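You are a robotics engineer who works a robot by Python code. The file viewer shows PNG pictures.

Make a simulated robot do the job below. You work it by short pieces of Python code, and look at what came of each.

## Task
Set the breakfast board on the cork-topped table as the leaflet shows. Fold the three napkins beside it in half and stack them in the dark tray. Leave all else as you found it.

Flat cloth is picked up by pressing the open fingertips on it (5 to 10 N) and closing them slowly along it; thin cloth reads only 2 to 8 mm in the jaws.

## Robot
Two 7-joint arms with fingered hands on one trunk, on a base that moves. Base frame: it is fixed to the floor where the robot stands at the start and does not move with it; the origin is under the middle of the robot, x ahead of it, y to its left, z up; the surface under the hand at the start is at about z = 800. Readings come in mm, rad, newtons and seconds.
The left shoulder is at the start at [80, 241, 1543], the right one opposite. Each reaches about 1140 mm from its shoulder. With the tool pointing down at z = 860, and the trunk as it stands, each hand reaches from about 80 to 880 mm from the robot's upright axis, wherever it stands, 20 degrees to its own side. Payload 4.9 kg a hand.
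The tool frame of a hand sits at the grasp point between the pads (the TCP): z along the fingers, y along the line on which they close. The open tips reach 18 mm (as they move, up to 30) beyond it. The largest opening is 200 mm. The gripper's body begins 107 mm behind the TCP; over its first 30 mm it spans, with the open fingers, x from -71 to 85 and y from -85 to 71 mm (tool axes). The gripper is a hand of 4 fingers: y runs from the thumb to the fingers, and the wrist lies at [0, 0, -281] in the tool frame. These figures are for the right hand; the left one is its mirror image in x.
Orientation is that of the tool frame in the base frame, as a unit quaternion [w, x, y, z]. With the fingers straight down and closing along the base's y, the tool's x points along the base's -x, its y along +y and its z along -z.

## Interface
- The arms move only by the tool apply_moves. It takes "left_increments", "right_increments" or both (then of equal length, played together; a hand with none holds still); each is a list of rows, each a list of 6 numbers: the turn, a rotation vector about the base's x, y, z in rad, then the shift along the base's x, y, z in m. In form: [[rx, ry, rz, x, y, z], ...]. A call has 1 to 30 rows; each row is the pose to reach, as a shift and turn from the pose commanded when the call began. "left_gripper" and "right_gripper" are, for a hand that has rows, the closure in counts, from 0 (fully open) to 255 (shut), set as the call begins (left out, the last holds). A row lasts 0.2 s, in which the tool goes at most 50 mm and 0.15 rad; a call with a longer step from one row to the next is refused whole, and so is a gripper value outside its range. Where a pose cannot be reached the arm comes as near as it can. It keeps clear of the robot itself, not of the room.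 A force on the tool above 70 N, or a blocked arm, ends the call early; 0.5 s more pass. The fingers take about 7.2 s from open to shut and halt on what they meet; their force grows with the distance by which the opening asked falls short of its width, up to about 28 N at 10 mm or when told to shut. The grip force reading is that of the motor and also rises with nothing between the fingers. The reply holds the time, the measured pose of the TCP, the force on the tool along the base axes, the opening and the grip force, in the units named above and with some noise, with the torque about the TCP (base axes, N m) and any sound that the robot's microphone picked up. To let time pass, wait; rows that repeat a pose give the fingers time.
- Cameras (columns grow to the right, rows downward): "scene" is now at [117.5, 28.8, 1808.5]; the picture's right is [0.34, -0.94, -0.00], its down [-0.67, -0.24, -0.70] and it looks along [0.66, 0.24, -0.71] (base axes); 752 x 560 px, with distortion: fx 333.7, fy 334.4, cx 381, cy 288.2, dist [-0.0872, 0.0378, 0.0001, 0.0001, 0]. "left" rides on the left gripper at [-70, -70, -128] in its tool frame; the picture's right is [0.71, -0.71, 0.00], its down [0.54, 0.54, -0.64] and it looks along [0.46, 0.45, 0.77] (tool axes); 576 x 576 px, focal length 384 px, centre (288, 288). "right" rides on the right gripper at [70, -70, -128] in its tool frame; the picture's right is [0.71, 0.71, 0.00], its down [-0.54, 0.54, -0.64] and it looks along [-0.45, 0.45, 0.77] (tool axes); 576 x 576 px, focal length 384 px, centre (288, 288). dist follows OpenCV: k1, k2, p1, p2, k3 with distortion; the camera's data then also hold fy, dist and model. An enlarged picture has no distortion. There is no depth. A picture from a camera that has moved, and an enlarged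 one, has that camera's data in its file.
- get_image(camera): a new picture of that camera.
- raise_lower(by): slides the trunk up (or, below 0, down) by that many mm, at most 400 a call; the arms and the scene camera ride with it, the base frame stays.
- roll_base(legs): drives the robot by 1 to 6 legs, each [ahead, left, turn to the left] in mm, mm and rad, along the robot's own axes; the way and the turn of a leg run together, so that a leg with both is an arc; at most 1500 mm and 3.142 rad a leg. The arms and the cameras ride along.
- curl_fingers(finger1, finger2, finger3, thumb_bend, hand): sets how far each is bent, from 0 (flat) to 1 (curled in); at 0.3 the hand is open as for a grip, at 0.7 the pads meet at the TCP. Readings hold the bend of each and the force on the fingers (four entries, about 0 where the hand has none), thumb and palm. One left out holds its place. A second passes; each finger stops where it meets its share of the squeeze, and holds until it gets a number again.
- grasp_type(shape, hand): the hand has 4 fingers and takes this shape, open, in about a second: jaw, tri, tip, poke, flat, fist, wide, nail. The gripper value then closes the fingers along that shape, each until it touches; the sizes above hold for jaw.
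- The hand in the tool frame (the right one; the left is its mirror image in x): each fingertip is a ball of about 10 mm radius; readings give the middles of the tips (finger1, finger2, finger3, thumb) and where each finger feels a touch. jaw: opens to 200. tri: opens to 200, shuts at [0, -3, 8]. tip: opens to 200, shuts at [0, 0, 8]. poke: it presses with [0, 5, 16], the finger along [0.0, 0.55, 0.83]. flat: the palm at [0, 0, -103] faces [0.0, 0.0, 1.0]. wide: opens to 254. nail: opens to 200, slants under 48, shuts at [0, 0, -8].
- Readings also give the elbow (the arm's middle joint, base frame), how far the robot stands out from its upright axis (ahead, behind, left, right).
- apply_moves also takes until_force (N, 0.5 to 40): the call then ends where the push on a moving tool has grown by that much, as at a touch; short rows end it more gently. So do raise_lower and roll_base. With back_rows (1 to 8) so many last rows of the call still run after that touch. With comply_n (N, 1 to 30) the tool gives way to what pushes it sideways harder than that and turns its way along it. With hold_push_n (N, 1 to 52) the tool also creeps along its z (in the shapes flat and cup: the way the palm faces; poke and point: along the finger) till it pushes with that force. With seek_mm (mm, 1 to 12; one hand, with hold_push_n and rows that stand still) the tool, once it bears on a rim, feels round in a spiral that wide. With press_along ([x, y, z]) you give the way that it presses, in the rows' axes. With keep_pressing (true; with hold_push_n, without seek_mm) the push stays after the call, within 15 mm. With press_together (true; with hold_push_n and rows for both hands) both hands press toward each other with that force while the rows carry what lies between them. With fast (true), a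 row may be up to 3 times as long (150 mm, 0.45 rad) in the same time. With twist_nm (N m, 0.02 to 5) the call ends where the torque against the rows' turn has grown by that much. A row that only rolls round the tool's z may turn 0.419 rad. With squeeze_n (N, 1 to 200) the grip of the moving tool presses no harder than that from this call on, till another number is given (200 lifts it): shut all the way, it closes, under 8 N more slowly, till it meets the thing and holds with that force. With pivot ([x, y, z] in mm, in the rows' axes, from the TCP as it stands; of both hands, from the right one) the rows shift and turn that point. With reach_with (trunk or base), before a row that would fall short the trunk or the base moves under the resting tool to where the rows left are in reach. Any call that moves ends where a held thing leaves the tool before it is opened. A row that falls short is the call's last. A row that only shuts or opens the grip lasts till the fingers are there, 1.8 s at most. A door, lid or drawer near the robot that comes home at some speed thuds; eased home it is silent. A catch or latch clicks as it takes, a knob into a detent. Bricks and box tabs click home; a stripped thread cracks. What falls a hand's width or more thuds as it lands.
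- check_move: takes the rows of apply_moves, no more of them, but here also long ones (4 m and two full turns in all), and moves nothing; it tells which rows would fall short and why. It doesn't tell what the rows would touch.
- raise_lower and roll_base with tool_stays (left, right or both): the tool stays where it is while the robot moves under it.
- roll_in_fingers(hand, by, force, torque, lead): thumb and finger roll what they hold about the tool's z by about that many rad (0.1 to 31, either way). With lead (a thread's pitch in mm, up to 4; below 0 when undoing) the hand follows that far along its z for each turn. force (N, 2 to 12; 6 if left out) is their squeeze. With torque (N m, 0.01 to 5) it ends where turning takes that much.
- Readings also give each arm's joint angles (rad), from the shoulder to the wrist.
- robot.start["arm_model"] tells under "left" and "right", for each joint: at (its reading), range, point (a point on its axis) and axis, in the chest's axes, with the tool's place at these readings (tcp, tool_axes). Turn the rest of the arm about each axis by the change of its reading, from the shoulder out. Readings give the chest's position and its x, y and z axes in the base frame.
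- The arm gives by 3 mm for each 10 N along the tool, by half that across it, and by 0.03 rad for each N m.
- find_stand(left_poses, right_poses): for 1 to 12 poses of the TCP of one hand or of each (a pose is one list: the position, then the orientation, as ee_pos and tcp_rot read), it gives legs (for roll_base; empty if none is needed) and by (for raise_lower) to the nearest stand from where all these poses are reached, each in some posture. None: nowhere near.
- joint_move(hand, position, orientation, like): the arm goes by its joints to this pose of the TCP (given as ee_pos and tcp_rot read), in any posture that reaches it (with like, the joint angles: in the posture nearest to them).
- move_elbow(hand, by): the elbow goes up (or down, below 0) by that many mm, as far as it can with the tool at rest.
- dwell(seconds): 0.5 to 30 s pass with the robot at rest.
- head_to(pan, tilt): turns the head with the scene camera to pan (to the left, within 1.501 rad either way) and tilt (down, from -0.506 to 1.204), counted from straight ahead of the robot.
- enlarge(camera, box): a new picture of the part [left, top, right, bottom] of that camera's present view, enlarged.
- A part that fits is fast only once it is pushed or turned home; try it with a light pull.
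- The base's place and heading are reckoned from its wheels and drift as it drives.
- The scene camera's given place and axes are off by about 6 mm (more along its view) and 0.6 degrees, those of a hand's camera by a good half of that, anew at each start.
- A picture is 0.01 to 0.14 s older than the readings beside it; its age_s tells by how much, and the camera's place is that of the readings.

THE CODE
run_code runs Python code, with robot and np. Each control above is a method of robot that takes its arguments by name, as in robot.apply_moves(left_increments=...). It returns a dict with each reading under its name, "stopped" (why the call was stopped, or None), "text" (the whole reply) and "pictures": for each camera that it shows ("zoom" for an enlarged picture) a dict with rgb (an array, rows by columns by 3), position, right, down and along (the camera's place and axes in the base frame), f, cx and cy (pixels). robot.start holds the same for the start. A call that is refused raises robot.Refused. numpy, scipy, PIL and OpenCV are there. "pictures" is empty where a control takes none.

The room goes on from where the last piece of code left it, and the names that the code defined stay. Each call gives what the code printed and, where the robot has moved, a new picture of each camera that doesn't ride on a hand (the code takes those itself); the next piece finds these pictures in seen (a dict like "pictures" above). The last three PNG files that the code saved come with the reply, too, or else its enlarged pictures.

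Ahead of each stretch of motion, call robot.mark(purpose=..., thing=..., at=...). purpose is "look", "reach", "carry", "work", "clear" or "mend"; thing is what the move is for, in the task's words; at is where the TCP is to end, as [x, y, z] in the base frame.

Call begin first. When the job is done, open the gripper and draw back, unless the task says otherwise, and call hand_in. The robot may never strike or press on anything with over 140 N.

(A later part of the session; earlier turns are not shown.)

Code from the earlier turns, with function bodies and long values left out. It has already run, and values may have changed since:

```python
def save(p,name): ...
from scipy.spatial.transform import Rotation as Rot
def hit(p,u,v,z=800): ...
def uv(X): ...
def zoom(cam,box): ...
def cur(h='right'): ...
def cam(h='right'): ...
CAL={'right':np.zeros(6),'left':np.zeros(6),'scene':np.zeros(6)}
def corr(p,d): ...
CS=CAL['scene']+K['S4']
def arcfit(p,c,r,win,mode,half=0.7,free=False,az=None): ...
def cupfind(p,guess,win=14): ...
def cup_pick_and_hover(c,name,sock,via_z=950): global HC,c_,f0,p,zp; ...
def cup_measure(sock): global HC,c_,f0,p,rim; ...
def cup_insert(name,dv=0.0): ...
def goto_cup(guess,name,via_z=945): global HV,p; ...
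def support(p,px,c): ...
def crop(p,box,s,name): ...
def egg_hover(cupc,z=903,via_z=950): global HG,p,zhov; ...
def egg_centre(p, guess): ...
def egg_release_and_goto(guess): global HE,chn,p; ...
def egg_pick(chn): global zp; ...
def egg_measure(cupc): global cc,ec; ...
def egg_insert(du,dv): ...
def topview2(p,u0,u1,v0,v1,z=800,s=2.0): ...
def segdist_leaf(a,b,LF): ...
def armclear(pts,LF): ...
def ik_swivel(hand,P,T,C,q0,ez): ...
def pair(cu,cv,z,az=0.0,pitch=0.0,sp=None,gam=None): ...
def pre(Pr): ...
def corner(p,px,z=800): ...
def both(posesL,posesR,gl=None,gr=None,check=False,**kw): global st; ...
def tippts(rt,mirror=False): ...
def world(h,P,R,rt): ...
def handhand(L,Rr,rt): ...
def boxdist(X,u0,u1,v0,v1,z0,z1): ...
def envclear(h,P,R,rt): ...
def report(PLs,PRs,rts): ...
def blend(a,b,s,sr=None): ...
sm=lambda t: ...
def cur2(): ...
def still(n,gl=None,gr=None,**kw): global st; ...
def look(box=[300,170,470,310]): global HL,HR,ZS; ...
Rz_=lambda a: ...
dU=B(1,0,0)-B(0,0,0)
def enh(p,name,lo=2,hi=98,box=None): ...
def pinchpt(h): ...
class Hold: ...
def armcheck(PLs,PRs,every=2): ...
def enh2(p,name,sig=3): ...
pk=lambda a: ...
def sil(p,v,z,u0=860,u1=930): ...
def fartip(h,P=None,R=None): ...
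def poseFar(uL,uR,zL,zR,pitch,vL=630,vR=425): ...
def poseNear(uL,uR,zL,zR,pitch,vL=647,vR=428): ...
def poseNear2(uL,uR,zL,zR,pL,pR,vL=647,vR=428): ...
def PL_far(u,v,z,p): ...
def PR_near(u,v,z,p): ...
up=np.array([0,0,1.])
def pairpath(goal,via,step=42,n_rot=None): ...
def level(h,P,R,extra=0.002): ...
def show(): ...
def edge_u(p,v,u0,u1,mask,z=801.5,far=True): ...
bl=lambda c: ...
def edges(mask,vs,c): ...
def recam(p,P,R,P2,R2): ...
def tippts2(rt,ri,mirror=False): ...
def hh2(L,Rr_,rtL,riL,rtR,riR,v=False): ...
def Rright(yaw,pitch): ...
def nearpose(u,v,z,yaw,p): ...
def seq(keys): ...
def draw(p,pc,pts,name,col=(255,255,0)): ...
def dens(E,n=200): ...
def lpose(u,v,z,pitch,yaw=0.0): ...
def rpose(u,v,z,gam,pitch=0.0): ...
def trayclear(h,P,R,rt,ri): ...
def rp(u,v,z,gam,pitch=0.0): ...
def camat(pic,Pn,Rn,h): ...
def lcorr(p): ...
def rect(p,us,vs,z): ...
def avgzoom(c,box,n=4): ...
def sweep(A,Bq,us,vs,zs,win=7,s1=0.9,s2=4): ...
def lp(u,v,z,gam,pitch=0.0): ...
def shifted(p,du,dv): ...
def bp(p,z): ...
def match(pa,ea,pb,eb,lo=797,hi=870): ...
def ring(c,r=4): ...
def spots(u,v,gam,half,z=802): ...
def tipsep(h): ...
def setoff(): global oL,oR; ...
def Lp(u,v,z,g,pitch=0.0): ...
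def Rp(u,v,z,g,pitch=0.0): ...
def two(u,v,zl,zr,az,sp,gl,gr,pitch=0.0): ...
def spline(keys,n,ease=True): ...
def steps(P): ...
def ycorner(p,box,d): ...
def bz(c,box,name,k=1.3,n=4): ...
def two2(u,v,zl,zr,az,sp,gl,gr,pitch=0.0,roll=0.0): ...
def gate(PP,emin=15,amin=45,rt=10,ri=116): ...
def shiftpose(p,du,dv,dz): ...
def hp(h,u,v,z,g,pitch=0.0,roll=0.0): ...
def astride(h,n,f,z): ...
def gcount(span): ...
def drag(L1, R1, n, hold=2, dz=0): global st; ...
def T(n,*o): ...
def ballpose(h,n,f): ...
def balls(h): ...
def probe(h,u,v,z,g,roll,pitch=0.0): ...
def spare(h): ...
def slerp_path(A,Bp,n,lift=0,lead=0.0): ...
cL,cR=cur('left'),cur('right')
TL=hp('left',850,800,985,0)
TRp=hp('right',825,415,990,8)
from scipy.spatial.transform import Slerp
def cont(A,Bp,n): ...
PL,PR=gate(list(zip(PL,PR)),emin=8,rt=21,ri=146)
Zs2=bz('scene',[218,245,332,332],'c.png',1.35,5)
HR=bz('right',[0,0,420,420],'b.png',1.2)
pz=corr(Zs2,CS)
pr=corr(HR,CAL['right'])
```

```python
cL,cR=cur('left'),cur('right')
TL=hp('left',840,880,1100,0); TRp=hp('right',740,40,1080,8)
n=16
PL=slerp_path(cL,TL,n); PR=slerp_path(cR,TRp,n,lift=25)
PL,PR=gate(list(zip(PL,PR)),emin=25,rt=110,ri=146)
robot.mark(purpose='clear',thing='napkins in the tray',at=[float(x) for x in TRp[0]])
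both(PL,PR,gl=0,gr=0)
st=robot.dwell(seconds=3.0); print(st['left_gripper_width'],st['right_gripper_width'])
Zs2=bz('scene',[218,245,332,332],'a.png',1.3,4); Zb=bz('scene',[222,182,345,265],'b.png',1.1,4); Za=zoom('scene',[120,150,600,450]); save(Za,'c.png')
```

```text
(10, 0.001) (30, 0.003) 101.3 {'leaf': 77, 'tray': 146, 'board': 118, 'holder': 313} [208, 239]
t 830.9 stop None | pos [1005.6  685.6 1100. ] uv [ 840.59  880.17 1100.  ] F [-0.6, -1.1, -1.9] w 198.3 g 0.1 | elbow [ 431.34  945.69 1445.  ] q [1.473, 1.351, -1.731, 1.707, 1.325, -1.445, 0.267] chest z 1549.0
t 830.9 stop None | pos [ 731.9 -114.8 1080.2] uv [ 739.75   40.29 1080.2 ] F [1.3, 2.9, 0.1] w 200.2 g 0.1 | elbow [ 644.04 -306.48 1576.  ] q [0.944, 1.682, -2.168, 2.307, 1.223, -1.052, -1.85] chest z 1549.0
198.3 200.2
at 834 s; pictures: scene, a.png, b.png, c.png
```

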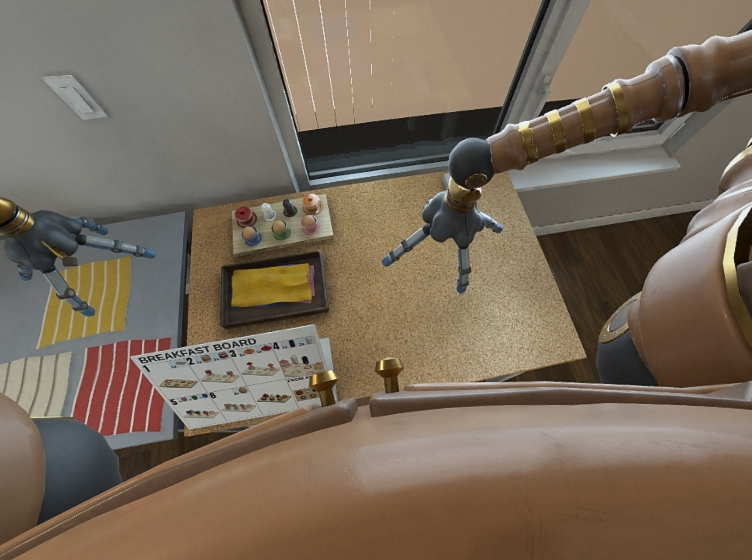

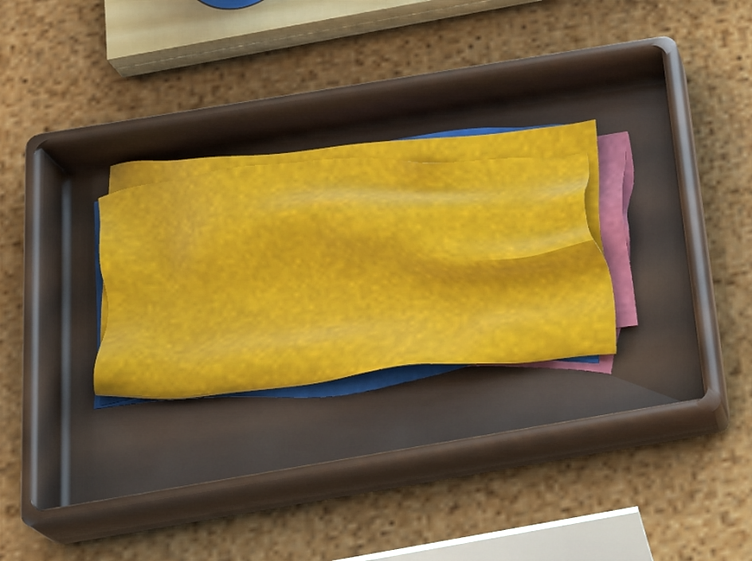

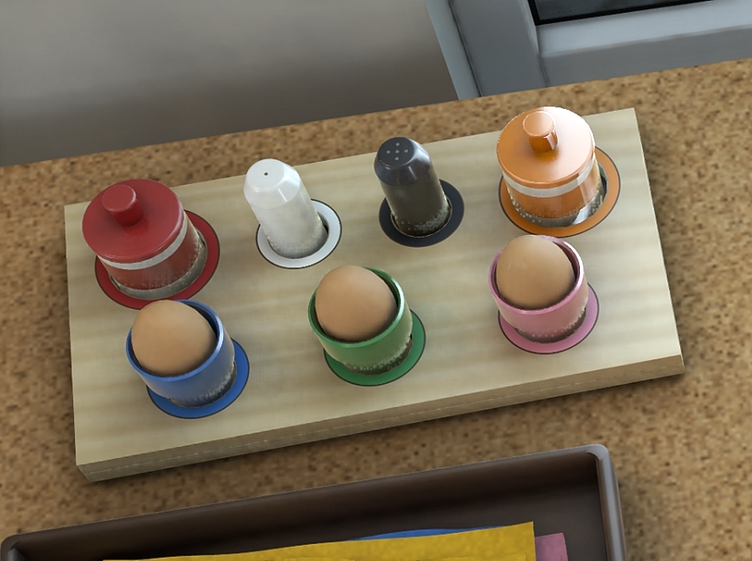

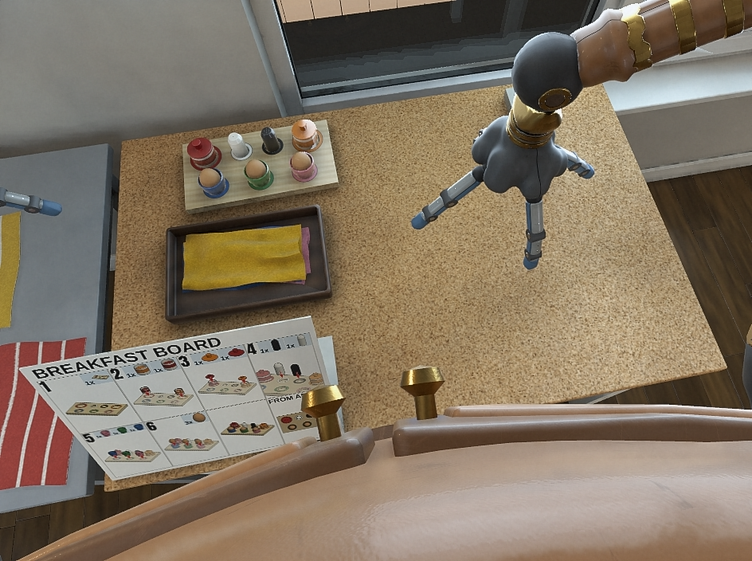

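Request:
hand_in()

```text
Handed in.
```

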